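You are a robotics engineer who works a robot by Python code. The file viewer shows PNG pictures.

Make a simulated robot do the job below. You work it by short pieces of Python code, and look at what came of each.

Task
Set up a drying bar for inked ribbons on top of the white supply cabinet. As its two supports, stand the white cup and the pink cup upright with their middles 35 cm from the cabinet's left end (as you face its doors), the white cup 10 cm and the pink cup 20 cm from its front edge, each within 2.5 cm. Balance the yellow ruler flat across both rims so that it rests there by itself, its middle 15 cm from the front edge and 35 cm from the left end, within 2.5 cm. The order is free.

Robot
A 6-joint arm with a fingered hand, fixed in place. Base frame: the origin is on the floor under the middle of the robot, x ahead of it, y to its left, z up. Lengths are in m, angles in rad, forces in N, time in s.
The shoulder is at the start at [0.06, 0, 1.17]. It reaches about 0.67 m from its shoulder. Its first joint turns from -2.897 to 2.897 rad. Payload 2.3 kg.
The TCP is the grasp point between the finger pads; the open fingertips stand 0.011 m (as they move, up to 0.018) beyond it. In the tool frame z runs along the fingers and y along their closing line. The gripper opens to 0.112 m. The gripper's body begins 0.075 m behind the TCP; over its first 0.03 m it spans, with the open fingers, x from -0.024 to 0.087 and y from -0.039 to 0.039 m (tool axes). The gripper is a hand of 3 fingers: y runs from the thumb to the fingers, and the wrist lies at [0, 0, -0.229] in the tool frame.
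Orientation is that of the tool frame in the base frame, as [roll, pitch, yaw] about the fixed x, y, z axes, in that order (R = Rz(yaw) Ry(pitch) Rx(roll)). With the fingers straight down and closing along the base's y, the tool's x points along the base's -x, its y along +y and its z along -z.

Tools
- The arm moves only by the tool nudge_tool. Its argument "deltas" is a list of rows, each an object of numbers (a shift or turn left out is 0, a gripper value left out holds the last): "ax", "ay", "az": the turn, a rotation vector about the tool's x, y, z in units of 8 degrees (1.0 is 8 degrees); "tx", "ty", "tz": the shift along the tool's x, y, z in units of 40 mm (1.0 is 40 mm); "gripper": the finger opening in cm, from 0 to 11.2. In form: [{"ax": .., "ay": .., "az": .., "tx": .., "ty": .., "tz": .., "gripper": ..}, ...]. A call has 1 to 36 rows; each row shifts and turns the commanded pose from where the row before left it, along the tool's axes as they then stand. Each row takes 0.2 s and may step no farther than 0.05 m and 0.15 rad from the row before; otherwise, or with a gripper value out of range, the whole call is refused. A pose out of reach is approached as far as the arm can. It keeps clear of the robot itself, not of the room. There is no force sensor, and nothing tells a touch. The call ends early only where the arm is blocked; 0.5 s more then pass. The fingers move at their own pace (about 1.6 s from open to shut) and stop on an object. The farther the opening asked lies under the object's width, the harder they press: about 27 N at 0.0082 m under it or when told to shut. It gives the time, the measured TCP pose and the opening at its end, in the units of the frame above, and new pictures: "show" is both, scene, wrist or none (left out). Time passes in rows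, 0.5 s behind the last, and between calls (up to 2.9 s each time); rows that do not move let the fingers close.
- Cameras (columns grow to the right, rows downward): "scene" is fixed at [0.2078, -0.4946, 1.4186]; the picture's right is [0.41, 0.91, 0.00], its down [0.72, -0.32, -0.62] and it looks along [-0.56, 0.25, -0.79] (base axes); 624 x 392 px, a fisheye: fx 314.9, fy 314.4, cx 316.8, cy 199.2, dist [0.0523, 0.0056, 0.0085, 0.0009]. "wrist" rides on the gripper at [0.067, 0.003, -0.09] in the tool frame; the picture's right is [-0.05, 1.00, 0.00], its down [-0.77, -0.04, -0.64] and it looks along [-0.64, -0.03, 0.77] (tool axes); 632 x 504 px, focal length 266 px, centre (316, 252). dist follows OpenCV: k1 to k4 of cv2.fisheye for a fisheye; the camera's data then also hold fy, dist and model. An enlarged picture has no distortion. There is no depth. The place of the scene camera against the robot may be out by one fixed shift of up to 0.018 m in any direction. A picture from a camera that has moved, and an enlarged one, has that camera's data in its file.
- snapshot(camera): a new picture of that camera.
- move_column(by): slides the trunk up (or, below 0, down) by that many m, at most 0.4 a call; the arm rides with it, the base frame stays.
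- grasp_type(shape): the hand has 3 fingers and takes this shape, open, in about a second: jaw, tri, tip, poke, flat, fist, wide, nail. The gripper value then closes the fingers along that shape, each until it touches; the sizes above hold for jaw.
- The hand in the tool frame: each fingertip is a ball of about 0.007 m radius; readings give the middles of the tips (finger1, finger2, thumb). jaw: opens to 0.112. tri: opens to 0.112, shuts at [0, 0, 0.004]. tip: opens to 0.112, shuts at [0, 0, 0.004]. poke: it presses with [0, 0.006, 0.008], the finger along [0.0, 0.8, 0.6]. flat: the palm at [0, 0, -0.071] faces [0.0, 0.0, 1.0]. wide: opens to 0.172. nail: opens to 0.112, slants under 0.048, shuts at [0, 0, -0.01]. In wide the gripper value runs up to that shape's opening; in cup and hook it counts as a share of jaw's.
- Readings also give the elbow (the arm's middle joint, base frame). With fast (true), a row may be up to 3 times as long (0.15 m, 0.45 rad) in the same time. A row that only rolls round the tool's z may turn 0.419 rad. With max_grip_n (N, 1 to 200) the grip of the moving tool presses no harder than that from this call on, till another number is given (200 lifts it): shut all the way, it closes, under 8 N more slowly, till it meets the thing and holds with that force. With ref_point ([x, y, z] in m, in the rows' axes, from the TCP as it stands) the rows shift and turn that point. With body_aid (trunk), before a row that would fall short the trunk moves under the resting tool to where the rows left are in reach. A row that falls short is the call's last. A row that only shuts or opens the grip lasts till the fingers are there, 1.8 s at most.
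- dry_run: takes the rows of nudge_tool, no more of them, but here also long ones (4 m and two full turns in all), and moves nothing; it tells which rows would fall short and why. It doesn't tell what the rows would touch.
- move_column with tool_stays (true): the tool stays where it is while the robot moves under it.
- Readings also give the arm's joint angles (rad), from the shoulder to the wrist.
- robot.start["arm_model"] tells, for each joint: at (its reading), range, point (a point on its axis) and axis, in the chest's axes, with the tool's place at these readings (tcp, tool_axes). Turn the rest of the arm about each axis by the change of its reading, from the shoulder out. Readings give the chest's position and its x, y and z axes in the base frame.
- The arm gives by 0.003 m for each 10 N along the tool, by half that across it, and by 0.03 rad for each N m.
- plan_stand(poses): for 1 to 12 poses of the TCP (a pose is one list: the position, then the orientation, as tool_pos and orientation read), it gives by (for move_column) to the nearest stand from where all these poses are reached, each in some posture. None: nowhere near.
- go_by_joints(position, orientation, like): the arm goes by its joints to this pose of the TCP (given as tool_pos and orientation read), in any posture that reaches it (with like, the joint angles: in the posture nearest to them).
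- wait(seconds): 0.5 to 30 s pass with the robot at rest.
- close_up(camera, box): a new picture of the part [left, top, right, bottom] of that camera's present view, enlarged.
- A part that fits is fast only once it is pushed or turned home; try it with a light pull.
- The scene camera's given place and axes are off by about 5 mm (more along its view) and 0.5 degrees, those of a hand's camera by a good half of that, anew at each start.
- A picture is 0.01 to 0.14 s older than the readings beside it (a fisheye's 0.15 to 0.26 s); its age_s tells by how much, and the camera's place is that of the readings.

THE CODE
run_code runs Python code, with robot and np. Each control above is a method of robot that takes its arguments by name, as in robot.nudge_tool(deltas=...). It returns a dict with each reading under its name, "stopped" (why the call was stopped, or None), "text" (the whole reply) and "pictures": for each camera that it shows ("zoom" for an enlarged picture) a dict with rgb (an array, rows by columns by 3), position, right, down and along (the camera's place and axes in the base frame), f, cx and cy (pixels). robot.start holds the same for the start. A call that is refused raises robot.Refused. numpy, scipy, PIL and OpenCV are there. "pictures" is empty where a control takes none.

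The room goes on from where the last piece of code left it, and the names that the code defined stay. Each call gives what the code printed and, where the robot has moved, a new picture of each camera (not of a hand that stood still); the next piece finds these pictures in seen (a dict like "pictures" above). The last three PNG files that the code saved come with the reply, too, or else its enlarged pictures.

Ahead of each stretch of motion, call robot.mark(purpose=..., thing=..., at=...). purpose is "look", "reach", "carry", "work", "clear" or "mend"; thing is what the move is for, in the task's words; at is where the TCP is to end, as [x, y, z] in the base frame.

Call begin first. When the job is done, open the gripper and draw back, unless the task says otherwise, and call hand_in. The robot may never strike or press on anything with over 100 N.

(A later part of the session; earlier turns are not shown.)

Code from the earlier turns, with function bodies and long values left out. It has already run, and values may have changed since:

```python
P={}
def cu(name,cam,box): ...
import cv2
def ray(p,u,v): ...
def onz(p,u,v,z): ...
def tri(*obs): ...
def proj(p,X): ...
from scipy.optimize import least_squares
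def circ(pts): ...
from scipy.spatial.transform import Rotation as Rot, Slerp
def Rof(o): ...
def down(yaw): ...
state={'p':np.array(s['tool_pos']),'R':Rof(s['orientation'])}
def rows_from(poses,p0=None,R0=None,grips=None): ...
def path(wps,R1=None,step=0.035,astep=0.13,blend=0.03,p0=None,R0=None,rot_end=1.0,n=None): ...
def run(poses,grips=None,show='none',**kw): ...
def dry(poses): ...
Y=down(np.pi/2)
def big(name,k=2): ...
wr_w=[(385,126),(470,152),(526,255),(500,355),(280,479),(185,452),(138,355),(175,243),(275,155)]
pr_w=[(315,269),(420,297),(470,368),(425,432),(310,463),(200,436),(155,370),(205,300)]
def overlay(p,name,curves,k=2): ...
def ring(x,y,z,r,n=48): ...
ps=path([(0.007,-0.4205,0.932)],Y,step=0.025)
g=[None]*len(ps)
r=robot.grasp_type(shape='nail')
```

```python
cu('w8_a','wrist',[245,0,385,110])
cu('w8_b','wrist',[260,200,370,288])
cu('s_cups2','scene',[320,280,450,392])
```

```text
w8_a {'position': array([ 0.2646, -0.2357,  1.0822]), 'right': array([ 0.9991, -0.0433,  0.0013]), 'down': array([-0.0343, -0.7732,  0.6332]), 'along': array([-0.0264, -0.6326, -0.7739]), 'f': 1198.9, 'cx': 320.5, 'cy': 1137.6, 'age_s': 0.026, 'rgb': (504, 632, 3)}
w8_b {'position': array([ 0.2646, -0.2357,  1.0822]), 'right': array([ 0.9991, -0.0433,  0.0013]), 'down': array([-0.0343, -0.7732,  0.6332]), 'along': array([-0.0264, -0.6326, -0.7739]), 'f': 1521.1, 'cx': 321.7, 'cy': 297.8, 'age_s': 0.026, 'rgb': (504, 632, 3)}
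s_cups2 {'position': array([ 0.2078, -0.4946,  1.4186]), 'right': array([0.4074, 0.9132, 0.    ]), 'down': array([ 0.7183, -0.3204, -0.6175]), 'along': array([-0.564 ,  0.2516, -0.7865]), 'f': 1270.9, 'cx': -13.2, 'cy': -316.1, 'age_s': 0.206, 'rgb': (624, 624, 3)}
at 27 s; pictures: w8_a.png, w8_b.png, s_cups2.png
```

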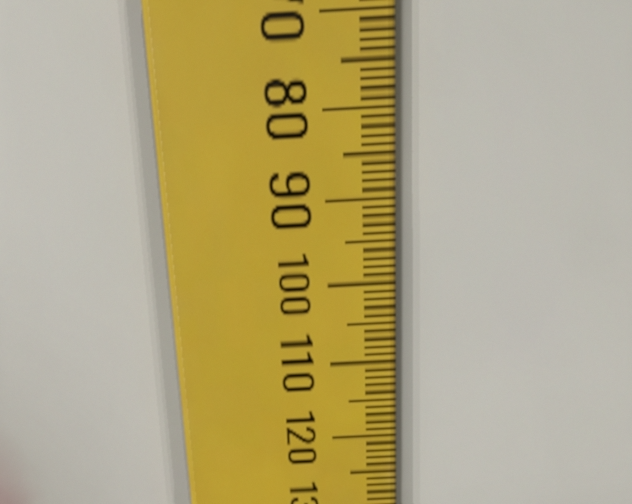

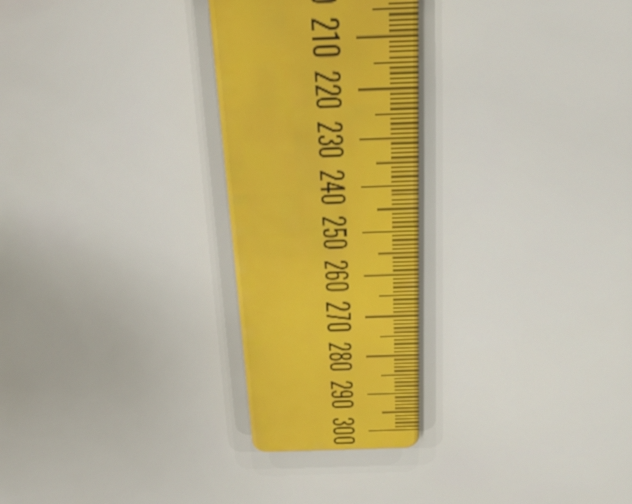

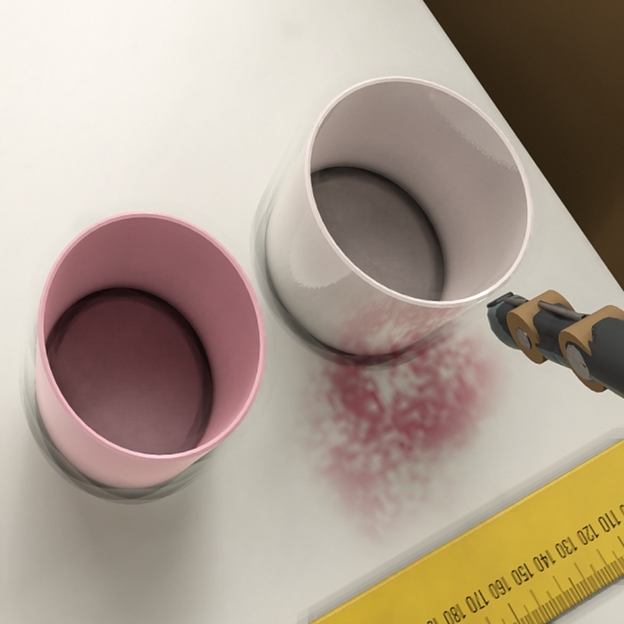

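```python
print('80',tri(('w8_a',322,110),('w4_ruler',482,90),('w_ruler',113,260)))
print('100',tri(('w8_a',328,286),('w4_ruler',397,293),('w_ruler',37,265)))
print('120',tri(('w8_a',332,438),('w4_ruler',328,461)))
print('300',tri(('w8_b',369,431),('w1_r1',183,372),('w_ruler2',135,310)))
for z in [0.858,0.861,0.864]:
    a=onz('w8_a',322,110,z); b=onz('w8_b',369,431,z); print(z,a,b,np.linalg.norm(a-b))
    print('   edges',onz('w8_a',141,0,z),onz('w8_a',396,0,z),onz('w8_a',190,503,z),onz('w8_a',396,503,z),onz('w8_b',253,445,z),onz('w8_b',418,440,z))
    print('   left end',onz('w8',631,101,z),onz('w8',520,282,z))
for z in [0.955,0.96]:
  print(circ([onz('s_cups2',u,v,z) for u,v in [(36,330),(70,243),(140,213),(220,250),(266,345),(235,432),(165,459),(75,420)]]),circ([onz('s_cups2',u,v,z) for u,v in [(305,160),(330,102),(395,76),(480,110),(533,205),(505,280),(440,305),(350,265)]]))
```

```text
80 (array([ 0.266 , -0.2318,  0.8613]), [np.float64(0.0013520449218446377), np.float64(0.0012081059476687045), np.float64(0.002501512788582904)])
100 (array([ 0.2662, -0.2519,  0.8606]), [np.float64(0.001389216063077256), np.float64(0.0009029706336624006), np.float64(0.002244341565889487)])
120 (array([ 0.2652, -0.2711,  0.8611]), [np.float64(0.00028600487918336806), np.float64(0.0002860048791834152)])
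300 (array([ 0.2664, -0.456 ,  0.8589]), [np.float64(0.002040787758226064), np.float64(0.001096159378340088), np.float64(0.0010299358542404078)])
0.858 [ 0.2653 -0.2306  0.858 ] [ 0.2651 -0.4547  0.858 ] 0.22409102516248763
   edges [ 0.2412 -0.2182  0.858 ] [ 0.2759 -0.2197  0.858 ] [ 0.241  -0.2799  0.858 ] [ 0.2757 -0.2814  0.858 ] [ 0.2411 -0.4576  0.858 ] [ 0.2752 -0.4577  0.858 ]
   left end [ 0.4978 -0.2841  0.858 ] [ 0.5002 -0.4765  0.858 ]
0.861 [ 0.2653 -0.2306  0.861 ] [ 0.2651 -0.4517  0.861 ] 0.22109248334496998
   edges [ 0.2415 -0.2184  0.861 ] [ 0.2757 -0.2199  0.861 ] [ 0.2413 -0.2793  0.861 ] [ 0.2755 -0.2808  0.861 ] [ 0.2414 -0.4547  0.861 ] [ 0.275  -0.4547  0.861 ]
   left end [ 0.4947 -0.2834  0.861 ] [ 0.4971 -0.4732  0.861 ]
0.864 [ 0.2653 -0.2307  0.864 ] [ 0.2651 -0.4488  0.864 ] 0.21809394152745232
   edges [ 0.2418 -0.2186  0.864 ] [ 0.2756 -0.2201  0.864 ] [ 0.2416 -0.2787  0.864 ] [ 0.2754 -0.2802  0.864 ] [ 0.2417 -0.4517  0.864 ] [ 0.2749 -0.4518  0.864 ]
   left end [ 0.4916 -0.2828  0.864 ] [ 0.4939 -0.47    0.864 ]
(array([ 0.1464, -0.4078]), np.float64(0.03729835711023578), np.float64(0.0006781245971279578)) (array([ 0.1433, -0.2988]), np.float64(0.03927433848076663), np.float64(0.00022210527745998218))
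(array([ 0.147 , -0.4088]), np.float64(0.03689608837522431), np.float64(0.0006708109151054456)) (array([ 0.144 , -0.3009]), np.float64(0.038850758471266685), np.float64(0.00021970983659005201))
at 27 s; pictures: none, as the robot has not moved
```

```python
ps=path([(0.2582,-0.3003,0.88)],Y,step=0.022)
r=run(ps,[4.5]*len(ps),show='wrist',max_grip_n=5)
P['w9']=r['pictures']['wrist']; big('w9')
cu('w9_a','wrist',[200,130,440,320])
```

```text
t 28.8 pos [0.2591, -0.3012, 0.8799] ori [3.139, -0.003, 1.576] gap 0.0467 stopped None err [ 0.0009 -0.0009 -0.0001] [ 0.003  -0.0026  0.0052]
  joints [0.99, 1.037, 0.0, 1.468, -0.187, 0.742, -1.189] chest [-0.0008, 0.0016, 1.1708] tips [[0.0099, 0.0292, -0.0106], [-0.01, 0.0287, -0.0104], [0.0001, -0.0299, -0.0098]]
w9_a {'position': array([ 0.2605, -0.2344,  0.971 ]), 'right': array([ 0.9991, -0.0413,  0.001 ]), 'down': array([-0.0327, -0.7734,  0.6331]), 'along': array([-0.0254, -0.6325, -0.7742]), 'f': 699.4, 'cx': 305.5, 'cy': 323.1, 'age_s': 0.023, 'rgb': (504, 632, 3)}
at 29 s; pictures: scene, wrist, w9.png, w9_a.png
```

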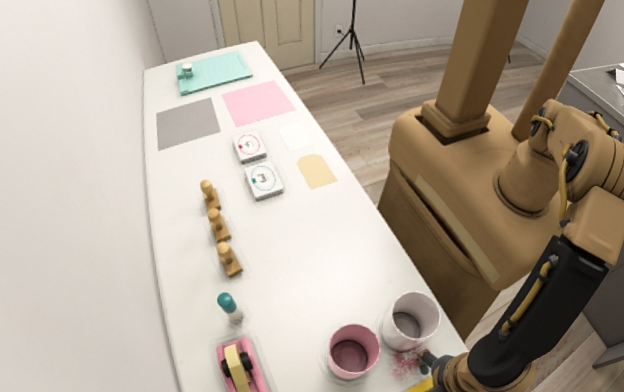

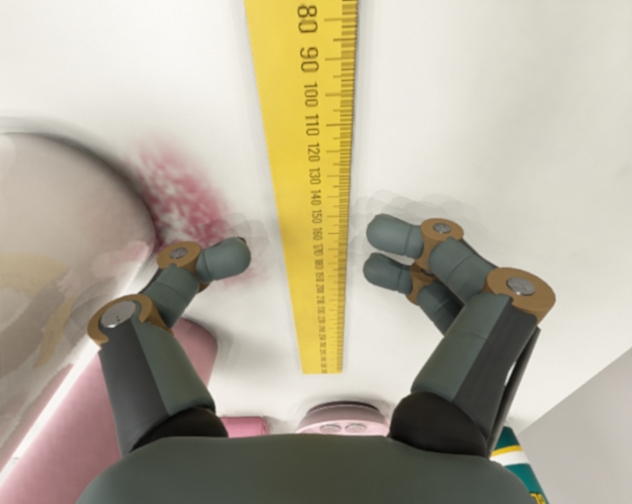

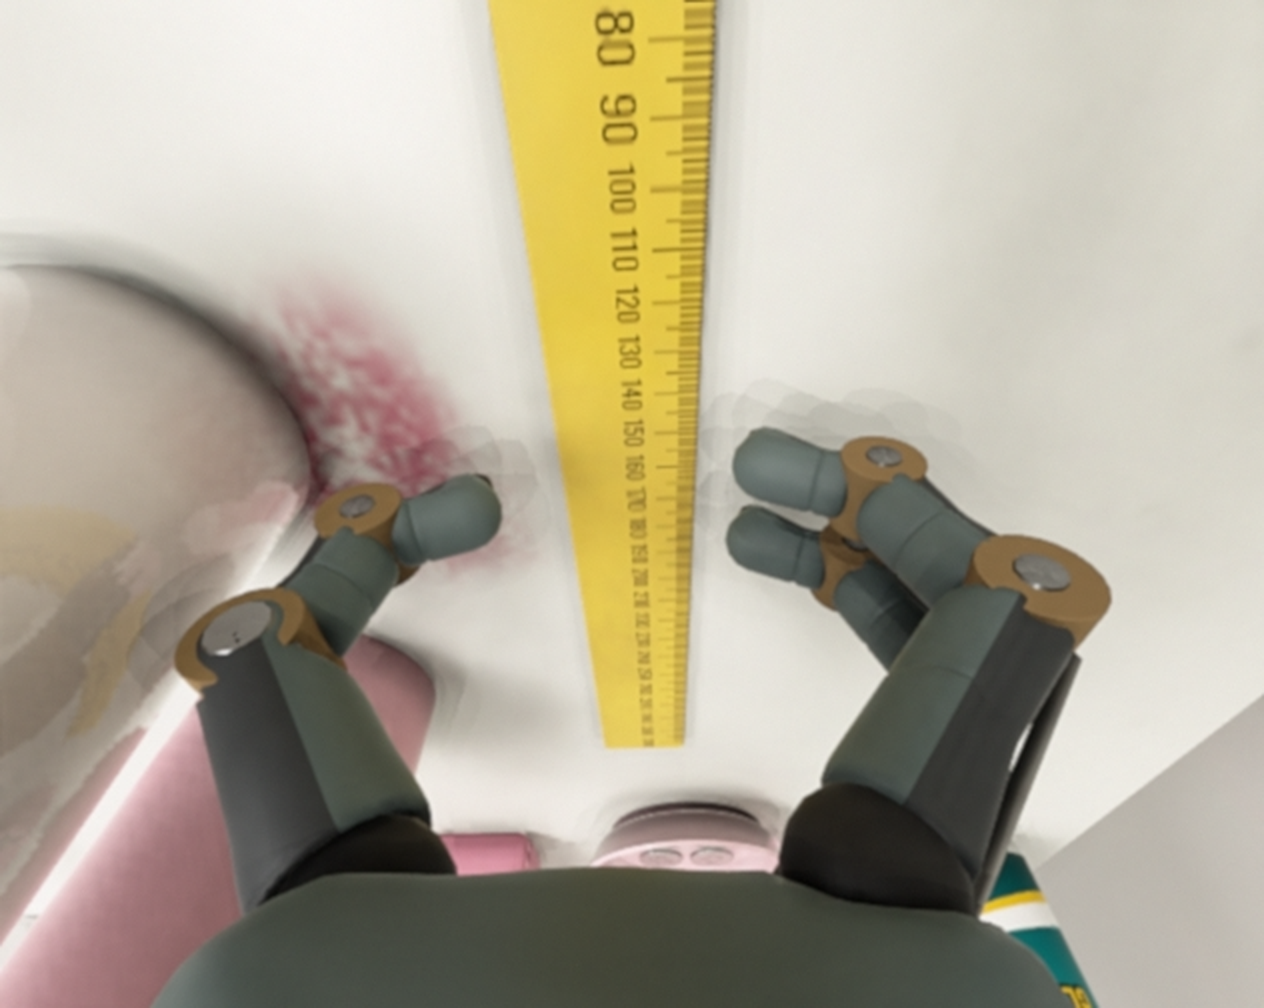

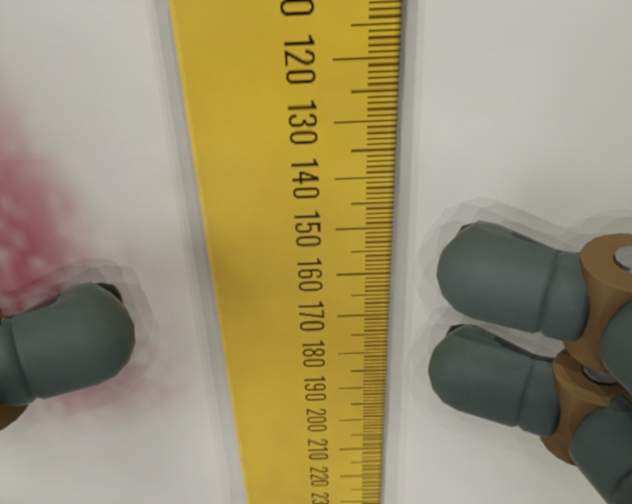

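```python
print('120',tri(('w8_a',332,438),('w4_ruler',328,461),('w9_a',333,60)))
print('80',tri(('w8_a',322,110),('w4_ruler',482,90),('w9',649/2,40/2)))
for z in [0.859,0.861,0.863]:
    a=onz('w9_a',333,60,z); b=onz('w9_a',340,402,z); c=onz('w9_a',337,229,z); print(z,a,b,c,np.linalg.norm(a-b))
    print('  edges',onz('w9_a',168,0,z),onz('w9_a',402,0,z),onz('w9_a',246,503,z),onz('w9_a',381,503,z),onz('w9',605/2,747/2,z),onz('w9',684/2,745/2,z))
R=Rof(r['orientation']); T=np.array(r['tool_pos'])+R.apply(r['fingertips']); print(T)
overlay('w9_a','w9o',[T]+[t+0.007*np.c_[np.cos(a),0*a,np.sin(a)]@np.array([P['w9']['right'],P['w9']['along'],P['w9']['down']]) for t in T for a in [np.linspace(0,6.28,30)]])
```

```text
120 (array([ 0.2642, -0.271 ,  0.8625]), [np.float64(0.0010262089510462325), np.float64(0.00012245713340050624), np.float64(0.0009588390562380836)])
80 (array([ 0.2644, -0.2309,  0.8622]), [np.float64(0.000964862180176973), np.float64(6.494771462405753e-05), np.float64(0.0009888442761918062)])
0.859 [ 0.2634 -0.2724  0.859 ] [ 0.2637 -0.3494  0.859 ] [ 0.2636 -0.3035  0.859 ] 0.07706854046782376
  edges [ 0.2388 -0.2624  0.859 ] [ 0.2739 -0.2639  0.859 ] [ 0.2387 -0.3861  0.859 ] [ 0.2741 -0.3876  0.859 ] [ 0.2394 -0.4618  0.859 ] [ 0.2737 -0.4615  0.859 ]
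0.861 [ 0.2633 -0.2717  0.861 ] [ 0.2637 -0.3474  0.861 ] [ 0.2636 -0.3023  0.861 ] 0.07569231653089827
  edges [ 0.2392 -0.2619  0.861 ] [ 0.2737 -0.2634  0.861 ] [ 0.2391 -0.3833  0.861 ] [ 0.2738 -0.3848  0.861 ] [ 0.2398 -0.4578  0.861 ] [ 0.2735 -0.4575  0.861 ]
0.863 [ 0.2633 -0.271   0.863 ] [ 0.2636 -0.3453  0.863 ] [ 0.2635 -0.301   0.863 ] 0.07431609259397287
  edges [ 0.2396 -0.2614  0.863 ] [ 0.2734 -0.2628  0.863 ] [ 0.2395 -0.3806  0.863 ] [ 0.2736 -0.3821  0.863 ] [ 0.2402 -0.4537  0.863 ] [ 0.2733 -0.4534  0.863 ]
[[ 0.2882 -0.2912  0.8906]
 [ 0.2878 -0.3111  0.8903]
 [ 0.2292 -0.3013  0.8896]]
at 29 s; pictures: w9o.png
```

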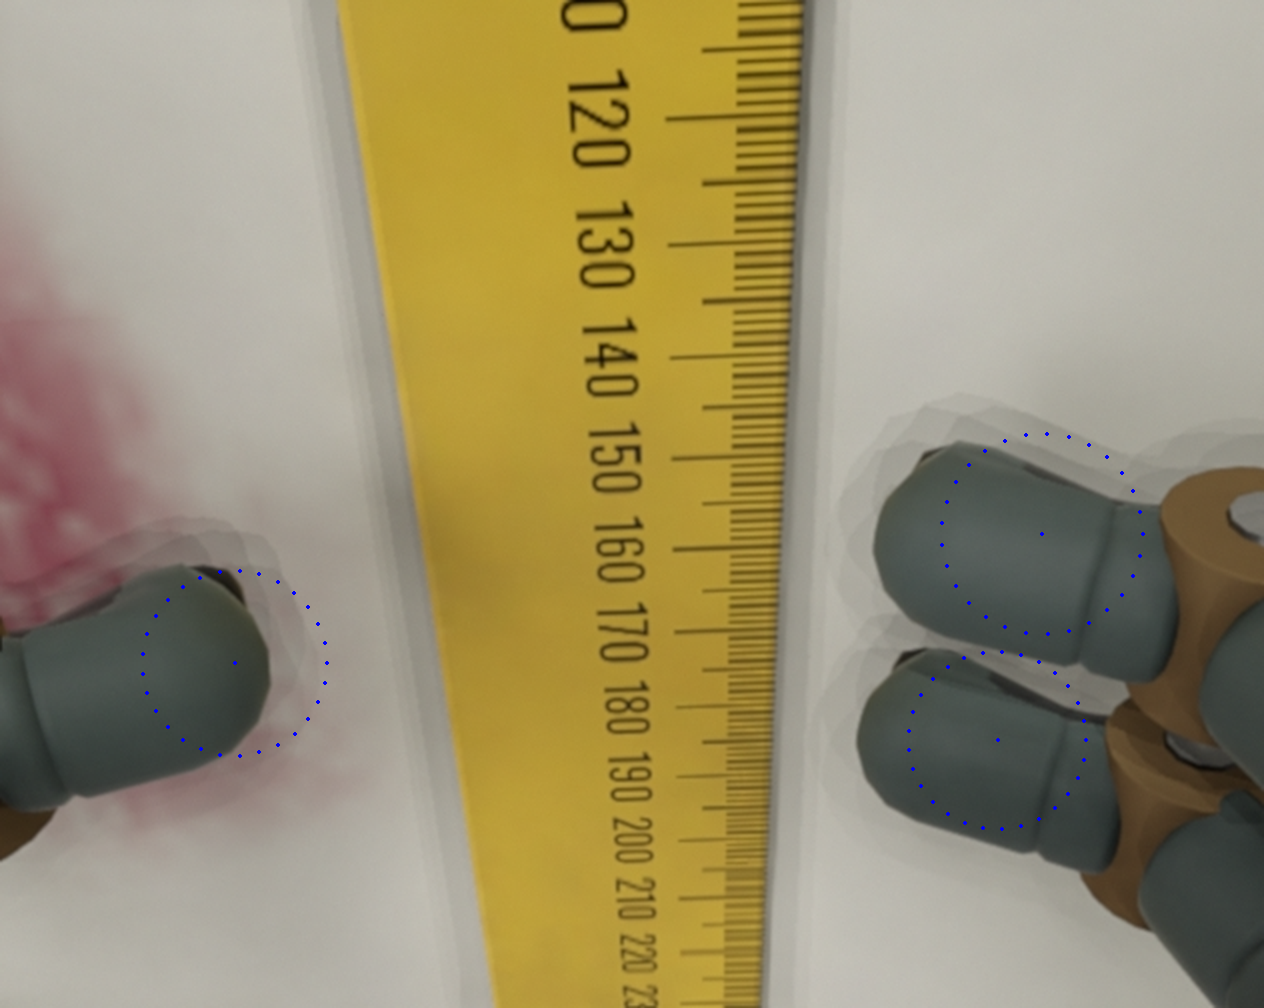

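```python
obs=[('w_ruler',427,241,0),('w_ruler',113,260,80),('w_ruler',37,265,100),('w_ruler2',135,310,300),('w1_r0',435,217,0),('w1_r0',207,415,50),('w1_r1',183,372,300),
('w4_ruler',482,90,80),('w4_ruler',397,293,100),('w4_ruler',328,461,120),('w8_a',322,110,80),('w8_a',328,286,100),('w8_a',332,438,120),('w8_b',369,431,300),('w8_b',357,37,210),
('w9_a',333,60,120),('w9_a',336,229,150),('w9_a',339,420,200),('w9',649/2,40/2,80)]
tipobs=[(975/2,542/2),(945/2,740/2),(177/2,663/2)]
def corr(p,c):
    if isinstance(p,str): p=P[p]
    M=np.array([p['right'],p['down'],p['along']]).T
    M2=M@Rot.from_rotvec(c[3:6]).as_matrix(); q=dict(p)
    q['position']=p['position']+M@c[:3]; q['right'],q['down'],q['along']=M2.T
    return q
def res(x,scalew):
    c=x[:6]; o=x[6:9]; d=np.array([np.sin(x[9]),-np.cos(x[9]),0])*x[10]; out=[]
    for n,u,v,m in obs:
        oo,dd=ray(corr(n,c),u,v); out+=list(np.cross(o+d*m/1000-oo,dd)/0.001)
    for t,(u,v) in zip(T,tipobs):
        oo,dd=ray(corr('w9_a',c),u,v); out+=list(np.cross(t-oo,dd)/0.001)
    return np.r_[out,c[:3]/0.003,c[3:]/0.005,(x[10]-1)/scalew]
for sw in [0.001,0.05]:
    f=least_squares(res,np.r_[np.zeros(6),0.266,-0.152,0.861,0,1],args=(sw,)); print(f.x,np.sqrt(np.mean(f.fun**2)))
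    C=f.x[:6]; zr=f.x[8]
    print(' edges',onz(corr('w9_a',C),168,0,zr),onz(corr('w9_a',C),402,0,zr),onz(corr('w9_a',C),246,503,zr),onz(corr('w9_a',C),381,503,zr),'150',onz(corr('w9_a',C),336,229,zr))
    zt=zr-0.002
    print(' left end',onz(corr('w_corner',C),450,424,zt),onz(corr('w_corner',C),0,441,zt),onz(corr('w1_end',C),43,403,zt),onz(corr('w1_end',C),568,106,zt),onz(corr('w8',C),631,101,zt))
    print(' front',onz(corr('w_ruler',C),215,0,zt),onz(corr('w1_r0',C),0,130,zt),onz(corr('w1',C),305,0,zt))
```

```text
[ 0.0042 -0.0002  0.     -0.0003 -0.0007 -0.0049  0.2676 -0.1509  0.8626
  0.0032  1.0002] 0.40268010253614656
 edges [ 0.2434 -0.2617  0.8626] [ 0.2774 -0.2629  0.8626] [ 0.2438 -0.3813  0.8626] [ 0.2779 -0.3825  0.8626] 150 [ 0.2674 -0.3013  0.8626]
 left end [ 0.4983 -0.1989  0.8606] [ 0.4986 -0.372   0.8606] [ 0.4982 -0.6042  0.8606] [ 0.4967 -0.2929  0.8606] [ 0.4977 -0.2827  0.8606]
 front [ 0.2208 -0.1983  0.8606] [ 0.199  -0.1995  0.8606] [ 0.1047 -0.1982  0.8606]
[ 0.0044 -0.0002  0.0001 -0.0007 -0.0013 -0.0051  0.2678 -0.1506  0.862
  0.0029  1.0039] 0.3905194573416706
 edges [ 0.2434 -0.2619  0.862 ] [ 0.2776 -0.2631  0.862 ] [ 0.2437 -0.3821  0.862 ] [ 0.2781 -0.3833  0.862 ] 150 [ 0.2675 -0.3017  0.862 ]
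 left end [ 0.4989 -0.199   0.86  ] [ 0.4991 -0.3725  0.86  ] [ 0.499  -0.6052  0.86  ] [ 0.4973 -0.2932  0.86  ] [ 0.4982 -0.2829  0.86  ]
 front [ 0.2208 -0.1983  0.86  ] [ 0.1992 -0.1996  0.86  ] [ 0.1047 -0.1983  0.86  ]
at 29 s; pictures: none, as the robot has not moved
```

```python
ps=path([(0.2600,-0.3005,0.857)],Y,step=0.008)
r=run(ps,show='wrist')
P['w10']=r['pictures']['wrist']
cu('w10_a','wrist',[200,130,440,320])
```

```text
t 30.1 pos [0.2609, -0.3005, 0.8555] ori [3.137, -0.003, 1.577] gap 0.044 stopped None err [ 0.0009  0.     -0.0015] [ 0.003  -0.0046  0.0062]
  joints [0.984, 1.117, 0.0, 1.426, -0.173, 0.696, -1.175] chest [-0.001, 0.002, 1.1709] tips [[0.0099, 0.0292, -0.0106], [-0.01, 0.0287, -0.0104], [-0.0003, -0.0292, -0.0108]]
w10_a {'position': array([ 0.2634, -0.2348,  0.9475]), 'right': array([ 0.9991, -0.042 ,  0.0057]), 'down': array([-0.0361, -0.7726,  0.6339]), 'along': array([-0.0223, -0.6335, -0.7733]), 'f': 699.4, 'cx': 305.5, 'cy': 323.1, 'age_s': 0.025, 'rgb': (504, 632, 3)}
at 30 s; pictures: scene, wrist, w10_a.png
```

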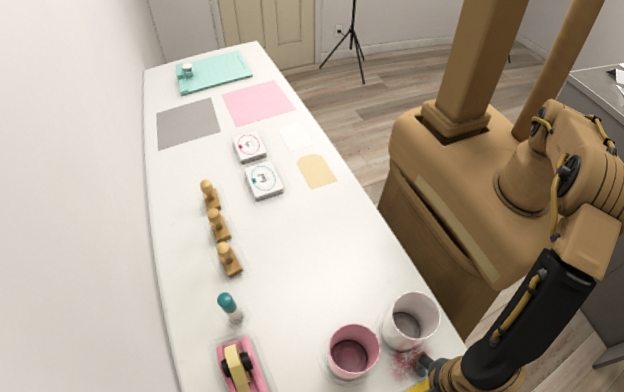

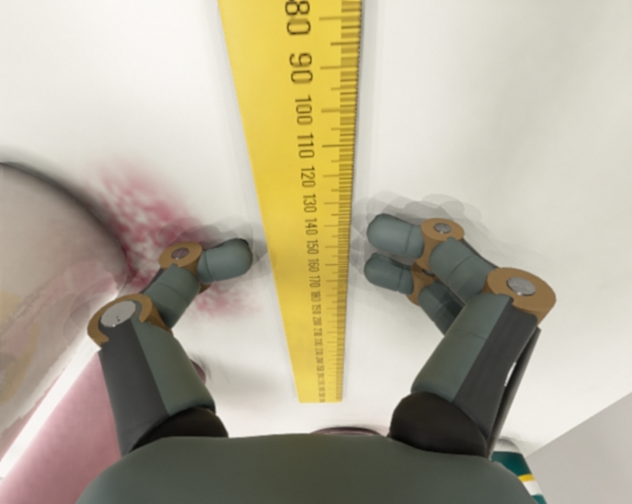

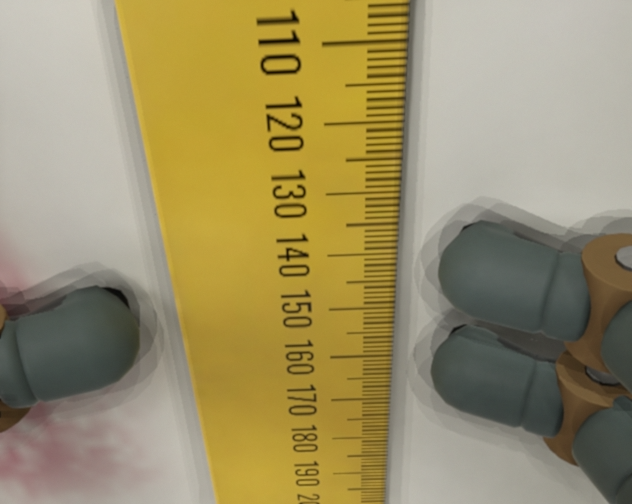

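```python
A=P['w9_a']['rgb']; B=P['w10_a']['rgb']
def shift(A,B,box):
    l,t,rr,b=box; ga=cv2.cvtColor(A,cv2.COLOR_RGB2GRAY); gb=cv2.cvtColor(B,cv2.COLOR_RGB2GRAY)
    m=cv2.matchTemplate(gb[t-12:b+12,l-12:rr+12],ga[t:b,l:rr],cv2.TM_CCOEFF_NORMED); y,x=np.unravel_index(m.argmax(),m.shape); return x-12,y-12,m.max()
print('thumb',shift(A,B,(20,275,145,400)),'f1',shift(A,B,(430,215,560,320)),'f2',shift(A,B,(422,320,530,425)))
q=corr('w10_a',C)
for z in [0.860,0.862,0.864]:
    a=onz(q,322,44,z); b=onz(q,333,474,z); print(z,a,b,np.linalg.norm(a-b))
print(tri((q,324,124),(corr('w4_ruler',C),328,461),(corr('w9_a',C),333,60)))
```

```text
thumb (np.int64(7), np.int64(3), np.float32(0.85426366)) f1 (np.int64(1), np.int64(-1), np.float32(0.91233295)) f2 (np.int64(2), np.int64(0), np.float32(0.90907353))
0.86 [ 0.2689 -0.2627  0.86  ] [ 0.269 -0.345  0.86 ] 0.08234529040041537
0.862 [ 0.2688 -0.262   0.862 ] [ 0.269  -0.3425  0.862 ] 0.08045924551117675
0.864 [ 0.2688 -0.2614  0.864 ] [ 0.269 -0.34   0.864] 0.07857320062193819
(array([ 0.2681, -0.2713,  0.8622]), [np.float64(0.0009640186626129386), np.float64(0.0005480836125334439), np.float64(0.0006769345683130418)])
at 30 s; pictures: none, as the robot has not moved
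```

```python
p=state['p']+[0,0,-0.002]
r=run([(p,Y),(p,Y),(p,Y)],[None,None,0.0],show='wrist',max_grip_n=5)
P['w11']=r['pictures']['wrist']
cu('w11_a','wrist',[200,130,440,320])
```

```text
t 31.1 pos [0.2621, -0.3011, 0.8562] ori [3.136, -0.001, 1.577] gap 0.0359 stopped None err [ 0.0021 -0.0006  0.0012] [ 0.001  -0.0056  0.0062]
  joints [0.984, 1.121, 0.0, 1.421, -0.171, 0.695, -1.175] chest [-0.0009, 0.0022, 1.1708] tips [[0.0106, 0.0227, -0.0099], [-0.0101, 0.0229, -0.0104], [-0.0009, -0.0246, -0.0108]]
w11_a {'position': array([ 0.2641, -0.2355,  0.9473]), 'right': array([ 0.9991, -0.0431,  0.0036]), 'down': array([-0.0356, -0.7728,  0.6336]), 'along': array([-0.0246, -0.6331, -0.7736]), 'f': 699.4, 'cx': 305.5, 'cy': 323.1, 'age_s': 0.043, 'rgb': (504, 632, 3)}
at 31 s; pictures: scene, wrist, w11_a.png
```

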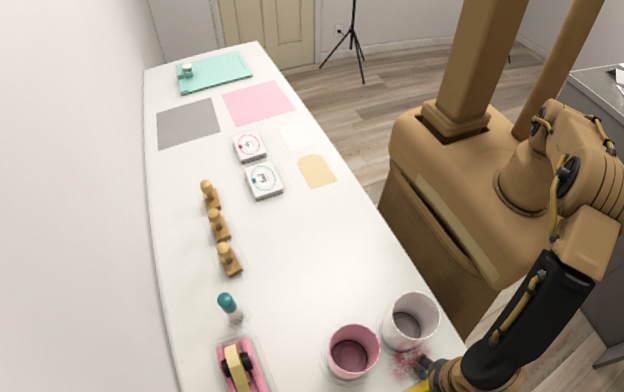

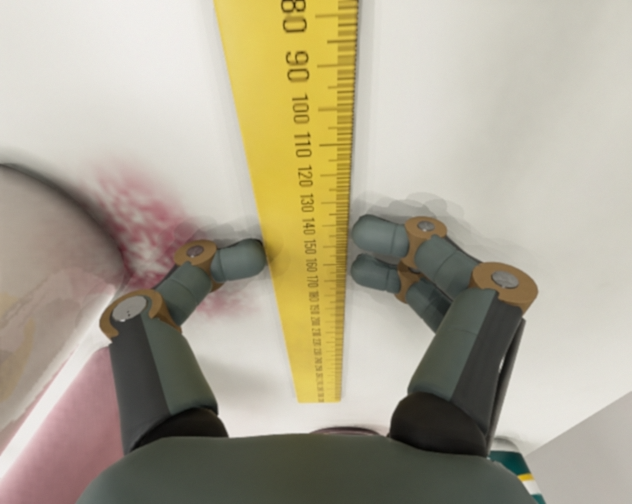

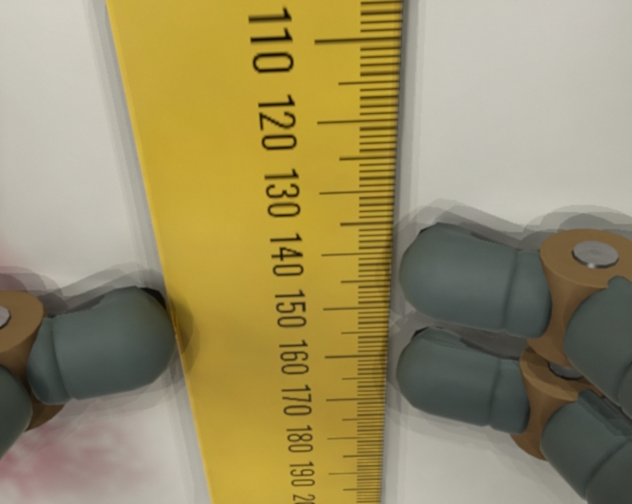

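```python
r=run([(p,Y)]*3,[0.0]*3,show='wrist')
P['w12']=r['pictures']['wrist']
cu('w12_a','wrist',[240,180,400,310])
```

```text
t 31.9 pos [0.2617, -0.3011, 0.8559] ori [3.137, -0.001, 1.577] gap 0.0297 stopped None err [ 0.0017 -0.0006  0.0009] [ 0.001  -0.0046  0.0062]
  joints [0.984, 1.122, 0.0, 1.421, -0.173, 0.695, -1.173] chest [-0.0011, 0.0021, 1.1708] tips [[0.0095, 0.0189, -0.01], [-0.0095, 0.0202, -0.01], [-0.0009, -0.0246, -0.0108]]
w12_a {'position': array([ 0.2638, -0.2356,  0.9471]), 'right': array([ 0.9991, -0.0434,  0.0026]), 'down': array([-0.0353, -0.773 ,  0.6334]), 'along': array([-0.0255, -0.6328, -0.7738]), 'f': 1029.7, 'cx': 300.5, 'cy': 279.1, 'age_s': 0.044, 'rgb': (504, 632, 3)}
at 32 s; pictures: scene, wrist, w12_a.png
```

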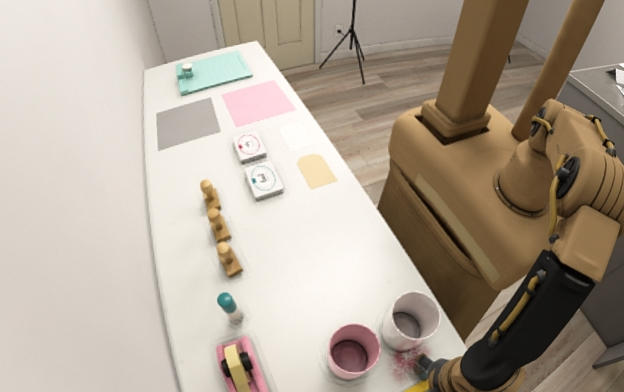

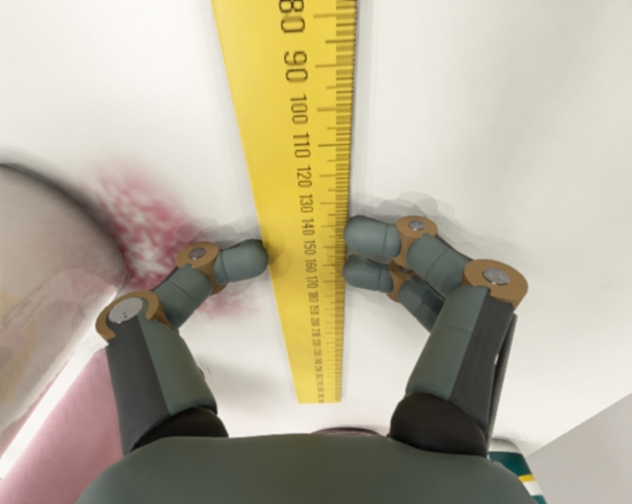

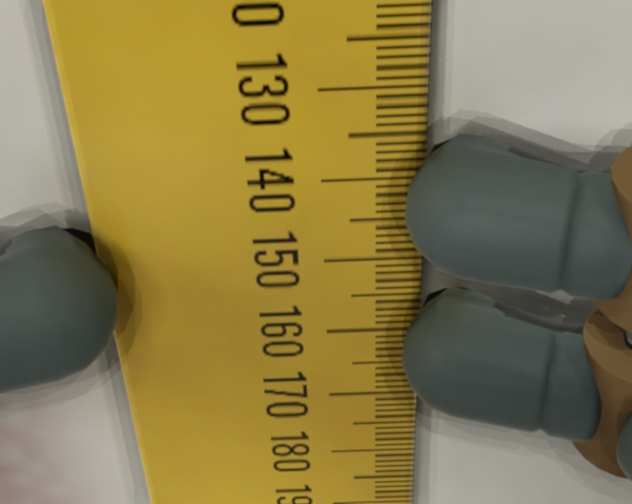

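```python
robot.mark(purpose='carry',thing='yellow ruler',at=[0.149,-0.350,0.957])
p0=state['p'].copy()
r=run([(p0+[0,0,d],Y) for d in (0.004,0.011,0.019,0.027,0.033)],show='wrist')
P['w13']=r['pictures']['wrist']
cu('w13_a','wrist',[240,180,400,310])
```

```text
t 33.2 pos [0.2604, -0.3022, 0.8853] ori [3.139, -0.003, 1.577] gap 0.0286 stopped None err [ 0.0004 -0.0017 -0.0027] [ 0.003  -0.0026  0.0062]
  joints [0.986, 1.021, 0.0, 1.463, -0.194, 0.766, -1.194] chest [-0.0008, 0.0017, 1.1708] tips [[0.0095, 0.0189, -0.01], [-0.0095, 0.0202, -0.01], [-0.0004, -0.0235, -0.0109]]
w13_a {'position': array([ 0.2631, -0.2357,  0.9781]), 'right': array([ 0.9991, -0.0416,  0.0032]), 'down': array([-0.0342, -0.7728,  0.6338]), 'along': array([-0.0239, -0.6334, -0.7735]), 'f': 1029.7, 'cx': 300.5, 'cy': 279.1, 'age_s': 0.046, 'rgb': (504, 632, 3)}
at 33 s; pictures: scene, wrist, w13_a.png
```

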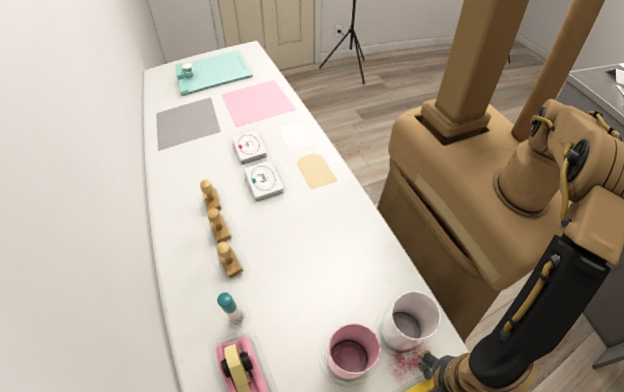

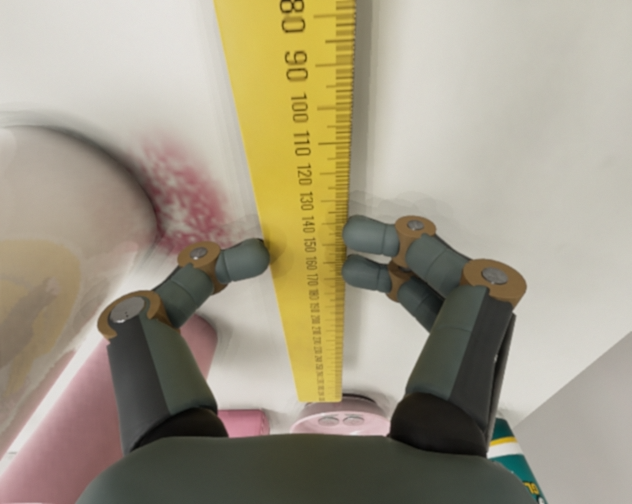

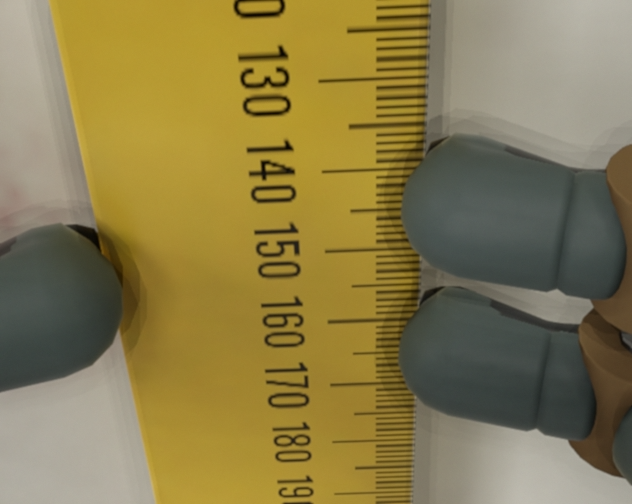

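```python
for z in [0.957,0.96,0.963]:
    print(z,'white',circ([onz(corr('w2_white',C),u,v,z) for u,v in wr_w]),'pink',circ([onz(corr('w2_pink',C),u,v,z) for u,v in pr_w]))
    print('      pink w5',circ([onz(corr('w5',C),u/2,v/2,z) for u,v in [(484,378),(530,277),(628,243),(730,280),(779,380),(735,472),(630,512),(530,470)]]))
r=run(path([(0.2600,-0.3035,0.905),(0.2600,-0.3495,0.985),(0.1490,-0.3495,0.985),(0.1490,-0.3495,0.972)],Y,step=0.018,blend=0.018),show='wrist')
P['w14']=r['pictures']['wrist']; big('w14')
cu('s_r2','scene',[300,260,470,392])
```

```text
0.957 white (array([ 0.0635, -0.3097]), np.float64(0.040805065335937606), np.float64(0.0003091586767062826)) pink (array([ 0.0116, -0.4259]), np.float64(0.03882179151626348), np.float64(0.000341058034331118))
      pink w5 (array([ 0.0113, -0.4222]), np.float64(0.038033763292532906), np.float64(0.000418222994272415))
0.96 white (array([ 0.0622, -0.3082]), np.float64(0.03989627040978799), np.float64(0.0003022732120108505)) pink (array([ 0.0115, -0.4217]), np.float64(0.037957167311802736), np.float64(0.00033346211925118323))
      pink w5 (array([ 0.0114, -0.4206]), np.float64(0.03712533128717513), np.float64(0.0004082337867766629))
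0.963 white (array([ 0.0609, -0.3066]), np.float64(0.038987475483638206), np.float64(0.00029538774731541385)) pink (array([ 0.0113, -0.4176]), np.float64(0.03709254310734446), np.float64(0.00032586620417127734))
      pink w5 (array([ 0.0114, -0.419 ]), np.float64(0.03621689928181918), np.float64(0.0003982445792809134))
t 36.6 pos [0.1489, -0.3523, 0.9725] ori [3.137, -0.003, 1.577] gap 0.0281 stopped None err [-0.0001 -0.0028  0.0005] [ 0.003  -0.0046  0.0062]
  joints [1.325, 0.777, 0.0, 1.487, -0.272, 1.03, -1.606] chest [-0.0011, 0.0015, 1.1708] tips [[0.0095, 0.0189, -0.01], [-0.0095, 0.0202, -0.01], [-0.0004, -0.0235, -0.0109]]
s_r2 {'position': array([ 0.2078, -0.4946,  1.4186]), 'right': array([0.4074, 0.9132, 0.    ]), 'down': array([ 0.7183, -0.3204, -0.6175]), 'along': array([-0.564 ,  0.2516, -0.7865]), 'f': 963.9, 'cx': 57.5, 'cy': -139.5, 'age_s': 0.232, 'rgb': (624, 624, 3)}
at 37 s; pictures: scene, wrist, w14.png, s_r2.png
```

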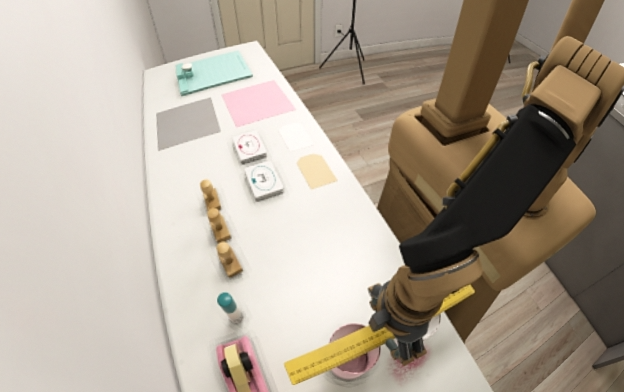

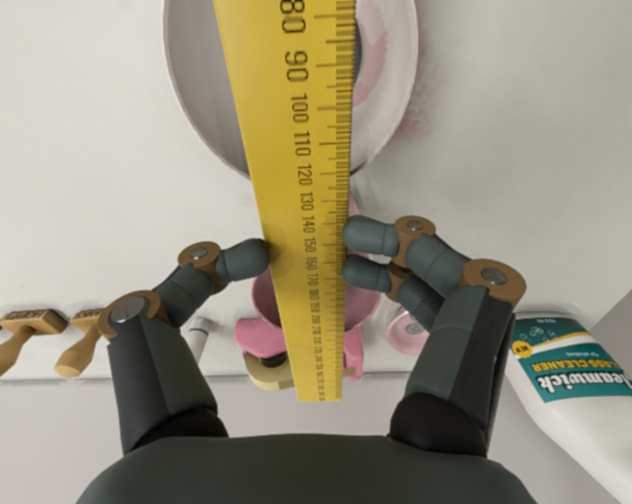

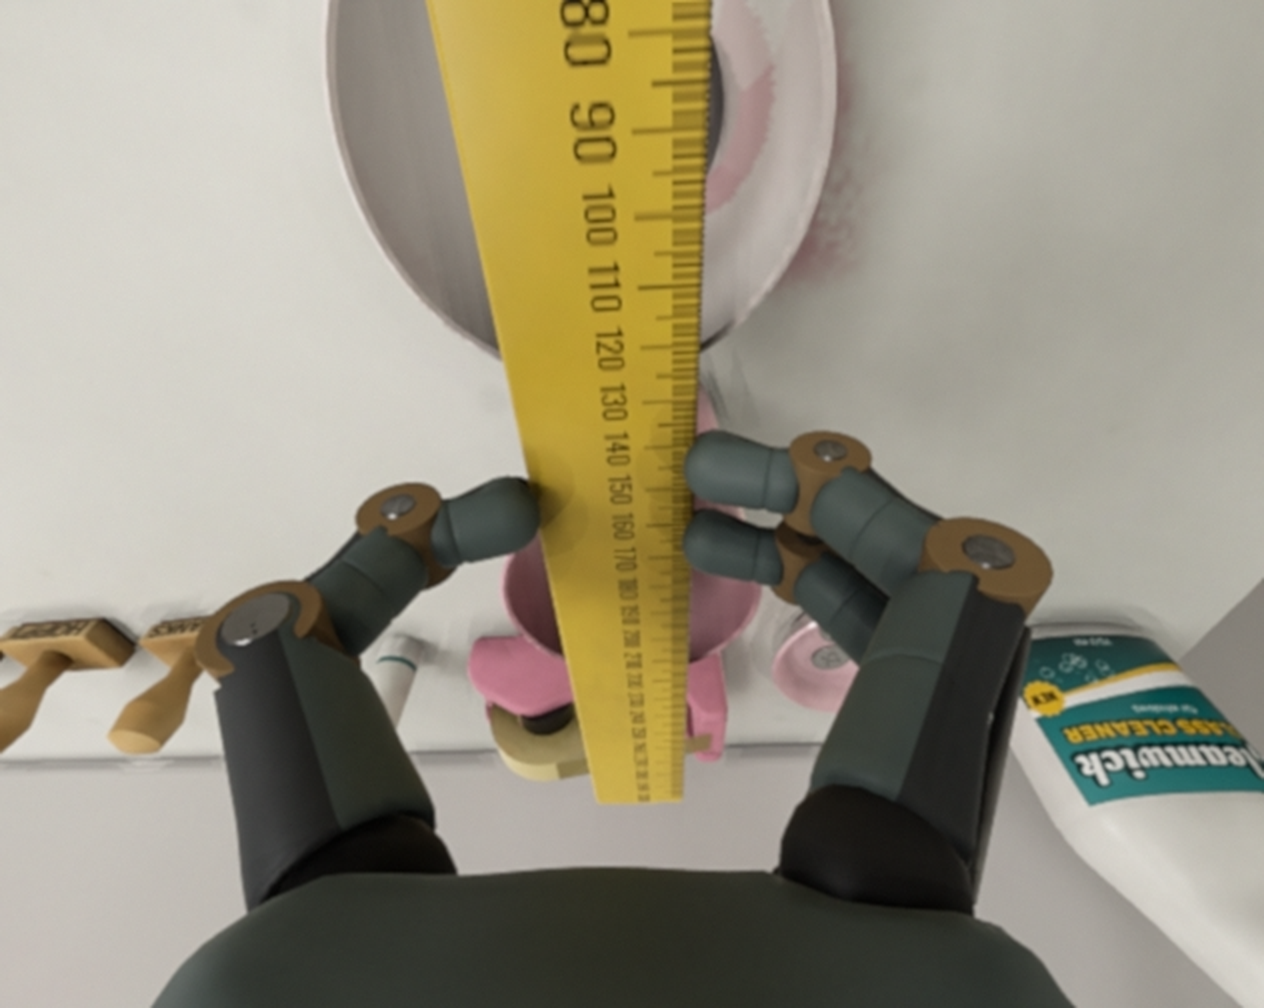

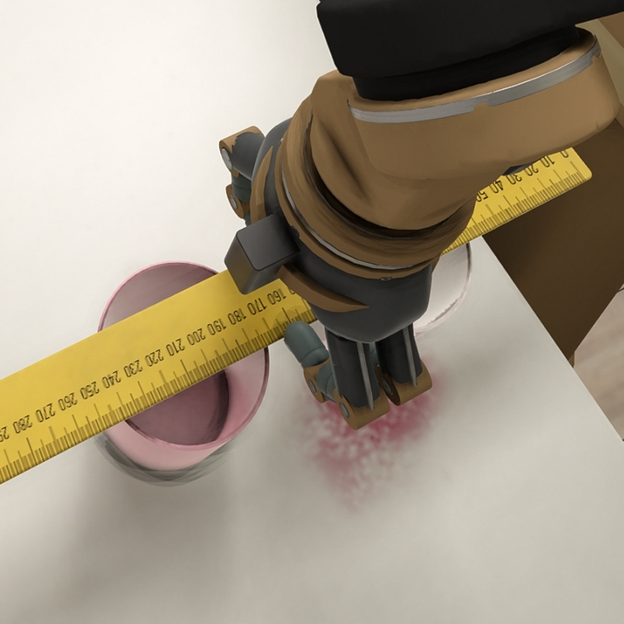

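```python
q=corr('w14',C)
wpts=[(327,0),(326,70),(345,170),(400,275),(490,353),(720,342),(795,255),(828,160),(836,70),(831,0)]
ppts=[(503,590),(512,622),(555,655),(700,660),(745,628),(760,590)]
for z in [0.958,0.961,0.964]:
    print(z,circ([onz(q,u/2,v/2,z) for u,v in wpts]),circ([onz(q,u/2,v/2,z) for u,v in ppts]))
r=run(path([(0.1490,-0.3490,0.958)],Y,step=0.005),show='wrist')
P['w15']=r['pictures']['wrist']; big('w15')
cu('w15_a','wrist',[240,150,400,340])
```

```text
0.958 (array([ 0.1462, -0.2965]), np.float64(0.0404154940936967), np.float64(0.00016645573230636882)) (array([ 0.1495, -0.4075]), np.float64(0.03792865825778368), np.float64(0.0002996671523037974))
0.961 (array([ 0.1465, -0.2962]), np.float64(0.03925196955343702), np.float64(0.00016166362636410955)) (array([ 0.1496, -0.404 ]), np.float64(0.036836727411662676), np.float64(0.0002910400132959749))
0.964 (array([ 0.1467, -0.2958]), np.float64(0.0380884450131742), np.float64(0.0001568715204218545)) (array([ 0.1498, -0.4005]), np.float64(0.035744796565542164), np.float64(0.00028241287428815436))
t 37.9 pos [0.149, -0.3506, 0.9581] ori [3.139, -0.003, 1.577] gap 0.0282 stopped None err [ 0.     -0.0016  0.0001] [ 0.003  -0.0026  0.0062]
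  joints [1.323, 0.808, 0.0, 1.503, -0.257, 0.974, -1.588] chest [-0.0013, 0.0015, 1.1709] tips [[0.0095, 0.0189, -0.01], [-0.0095, 0.0202, -0.01], [-0.0004, -0.0235, -0.0109]]
w15_a {'position': array([ 0.1521, -0.2847,  1.0488]), 'right': array([ 0.9991, -0.0421,  0.0028]), 'down': array([-0.0344, -0.7734,  0.6328]), 'along': array([-0.0246, -0.6324, -0.7743]), 'f': 704.5, 'cx': 305.4, 'cy': 270.6, 'age_s': 0.037, 'rgb': (504, 632, 3)}
at 38 s; pictures: scene, wrist, w15.png, w15_a.png
```

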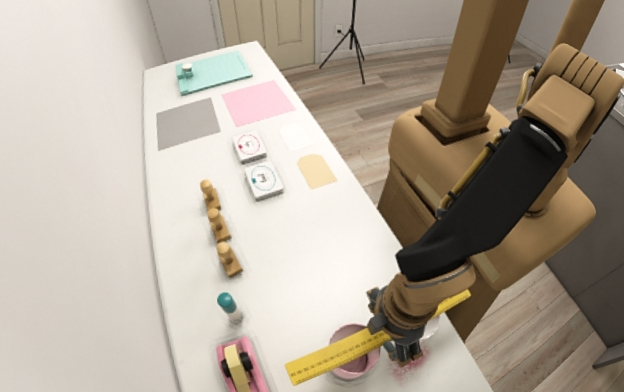

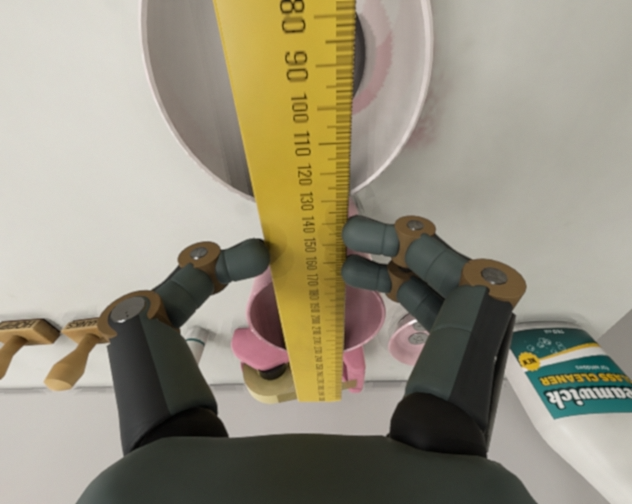

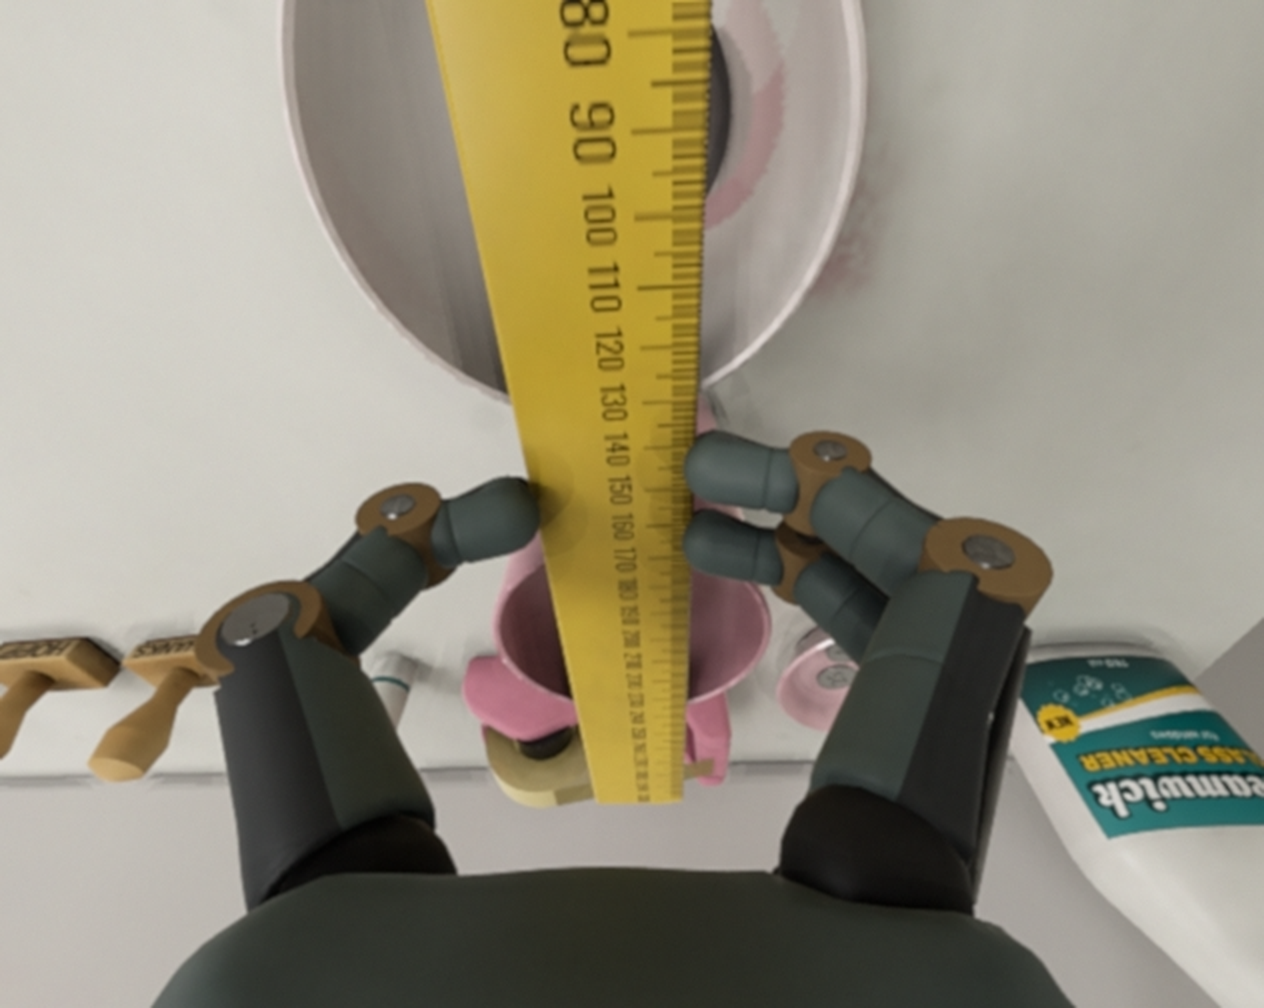

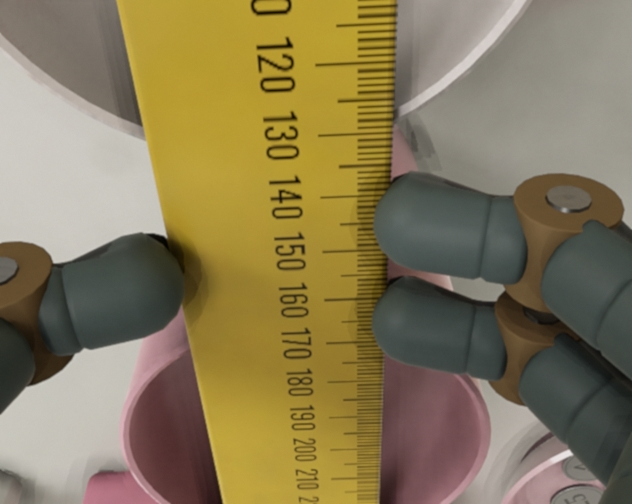

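```python
q2=corr('w15',C)
wpts2=[(280,0),(281,70),(300,170),(355,285),(430,360),(508,403),(705,391),(770,340),(830,250),(861,150),(867,70),(861,0)]
ppts2=[(494,622),(505,660),(560,700),(700,702),(750,672),(771,628),(755,587)]
for z in [0.956,0.958,0.960,0.962]:
    print(z,circ([onz(q,u/2,v/2,z) for u,v in wpts])[:2],circ([onz(q2,u/2,v/2,z) for u,v in wpts2])[:2],'|',circ([onz(q,u/2,v/2,z) for u,v in ppts])[:2],circ([onz(q2,u/2,v/2,z) for u,v in ppts2])[:2])
q3=corr('w15_a',C)
for z in [0.961,0.963,0.965]:
    a=onz(q3,316,65,z); b=onz(q3,328,382,z); print(z,a,b,np.linalg.norm(a-b))
```

```text
0.956 (array([ 0.1461, -0.2967]), np.float64(0.04119117712054034)) (array([ 0.148 , -0.2968]), np.float64(0.04147644549516199)) | (array([ 0.1494, -0.4098]), np.float64(0.03865661215519566)) (array([ 0.1516, -0.411 ]), np.float64(0.03901600265324759))
0.958 (array([ 0.1462, -0.2965]), np.float64(0.0404154940936967)) (array([ 0.1481, -0.2965]), np.float64(0.040580702740630435)) | (array([ 0.1495, -0.4075]), np.float64(0.03792865825778368)) (array([ 0.1517, -0.4083]), np.float64(0.03817339665675835))
0.96 (array([ 0.1464, -0.2963]), np.float64(0.039639811066857156)) (array([ 0.1483, -0.2963]), np.float64(0.03968495998610033)) | (array([ 0.1496, -0.4052]), np.float64(0.03720070436036975)) (array([ 0.1518, -0.4055]), np.float64(0.03733079066026417))
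0.962 (array([ 0.1465, -0.296 ]), np.float64(0.038864128040015336)) (array([ 0.1485, -0.296 ]), np.float64(0.03878921723157268)) | (array([ 0.1497, -0.4028]), np.float64(0.036472750462955277)) (array([ 0.1519, -0.4028]), np.float64(0.03648818466377499))
0.961 [ 0.1563 -0.322   0.961 ] [ 0.1567 -0.3831  0.961 ] 0.06108681707065009
0.963 [ 0.1563 -0.3212  0.963 ] [ 0.1567 -0.3809  0.963 ] 0.05969226727788105
0.965 [ 0.1563 -0.3203  0.965 ] [ 0.1567 -0.3786  0.965 ] 0.058297717485111956
at 38 s; pictures: none, as the robot has not moved
```

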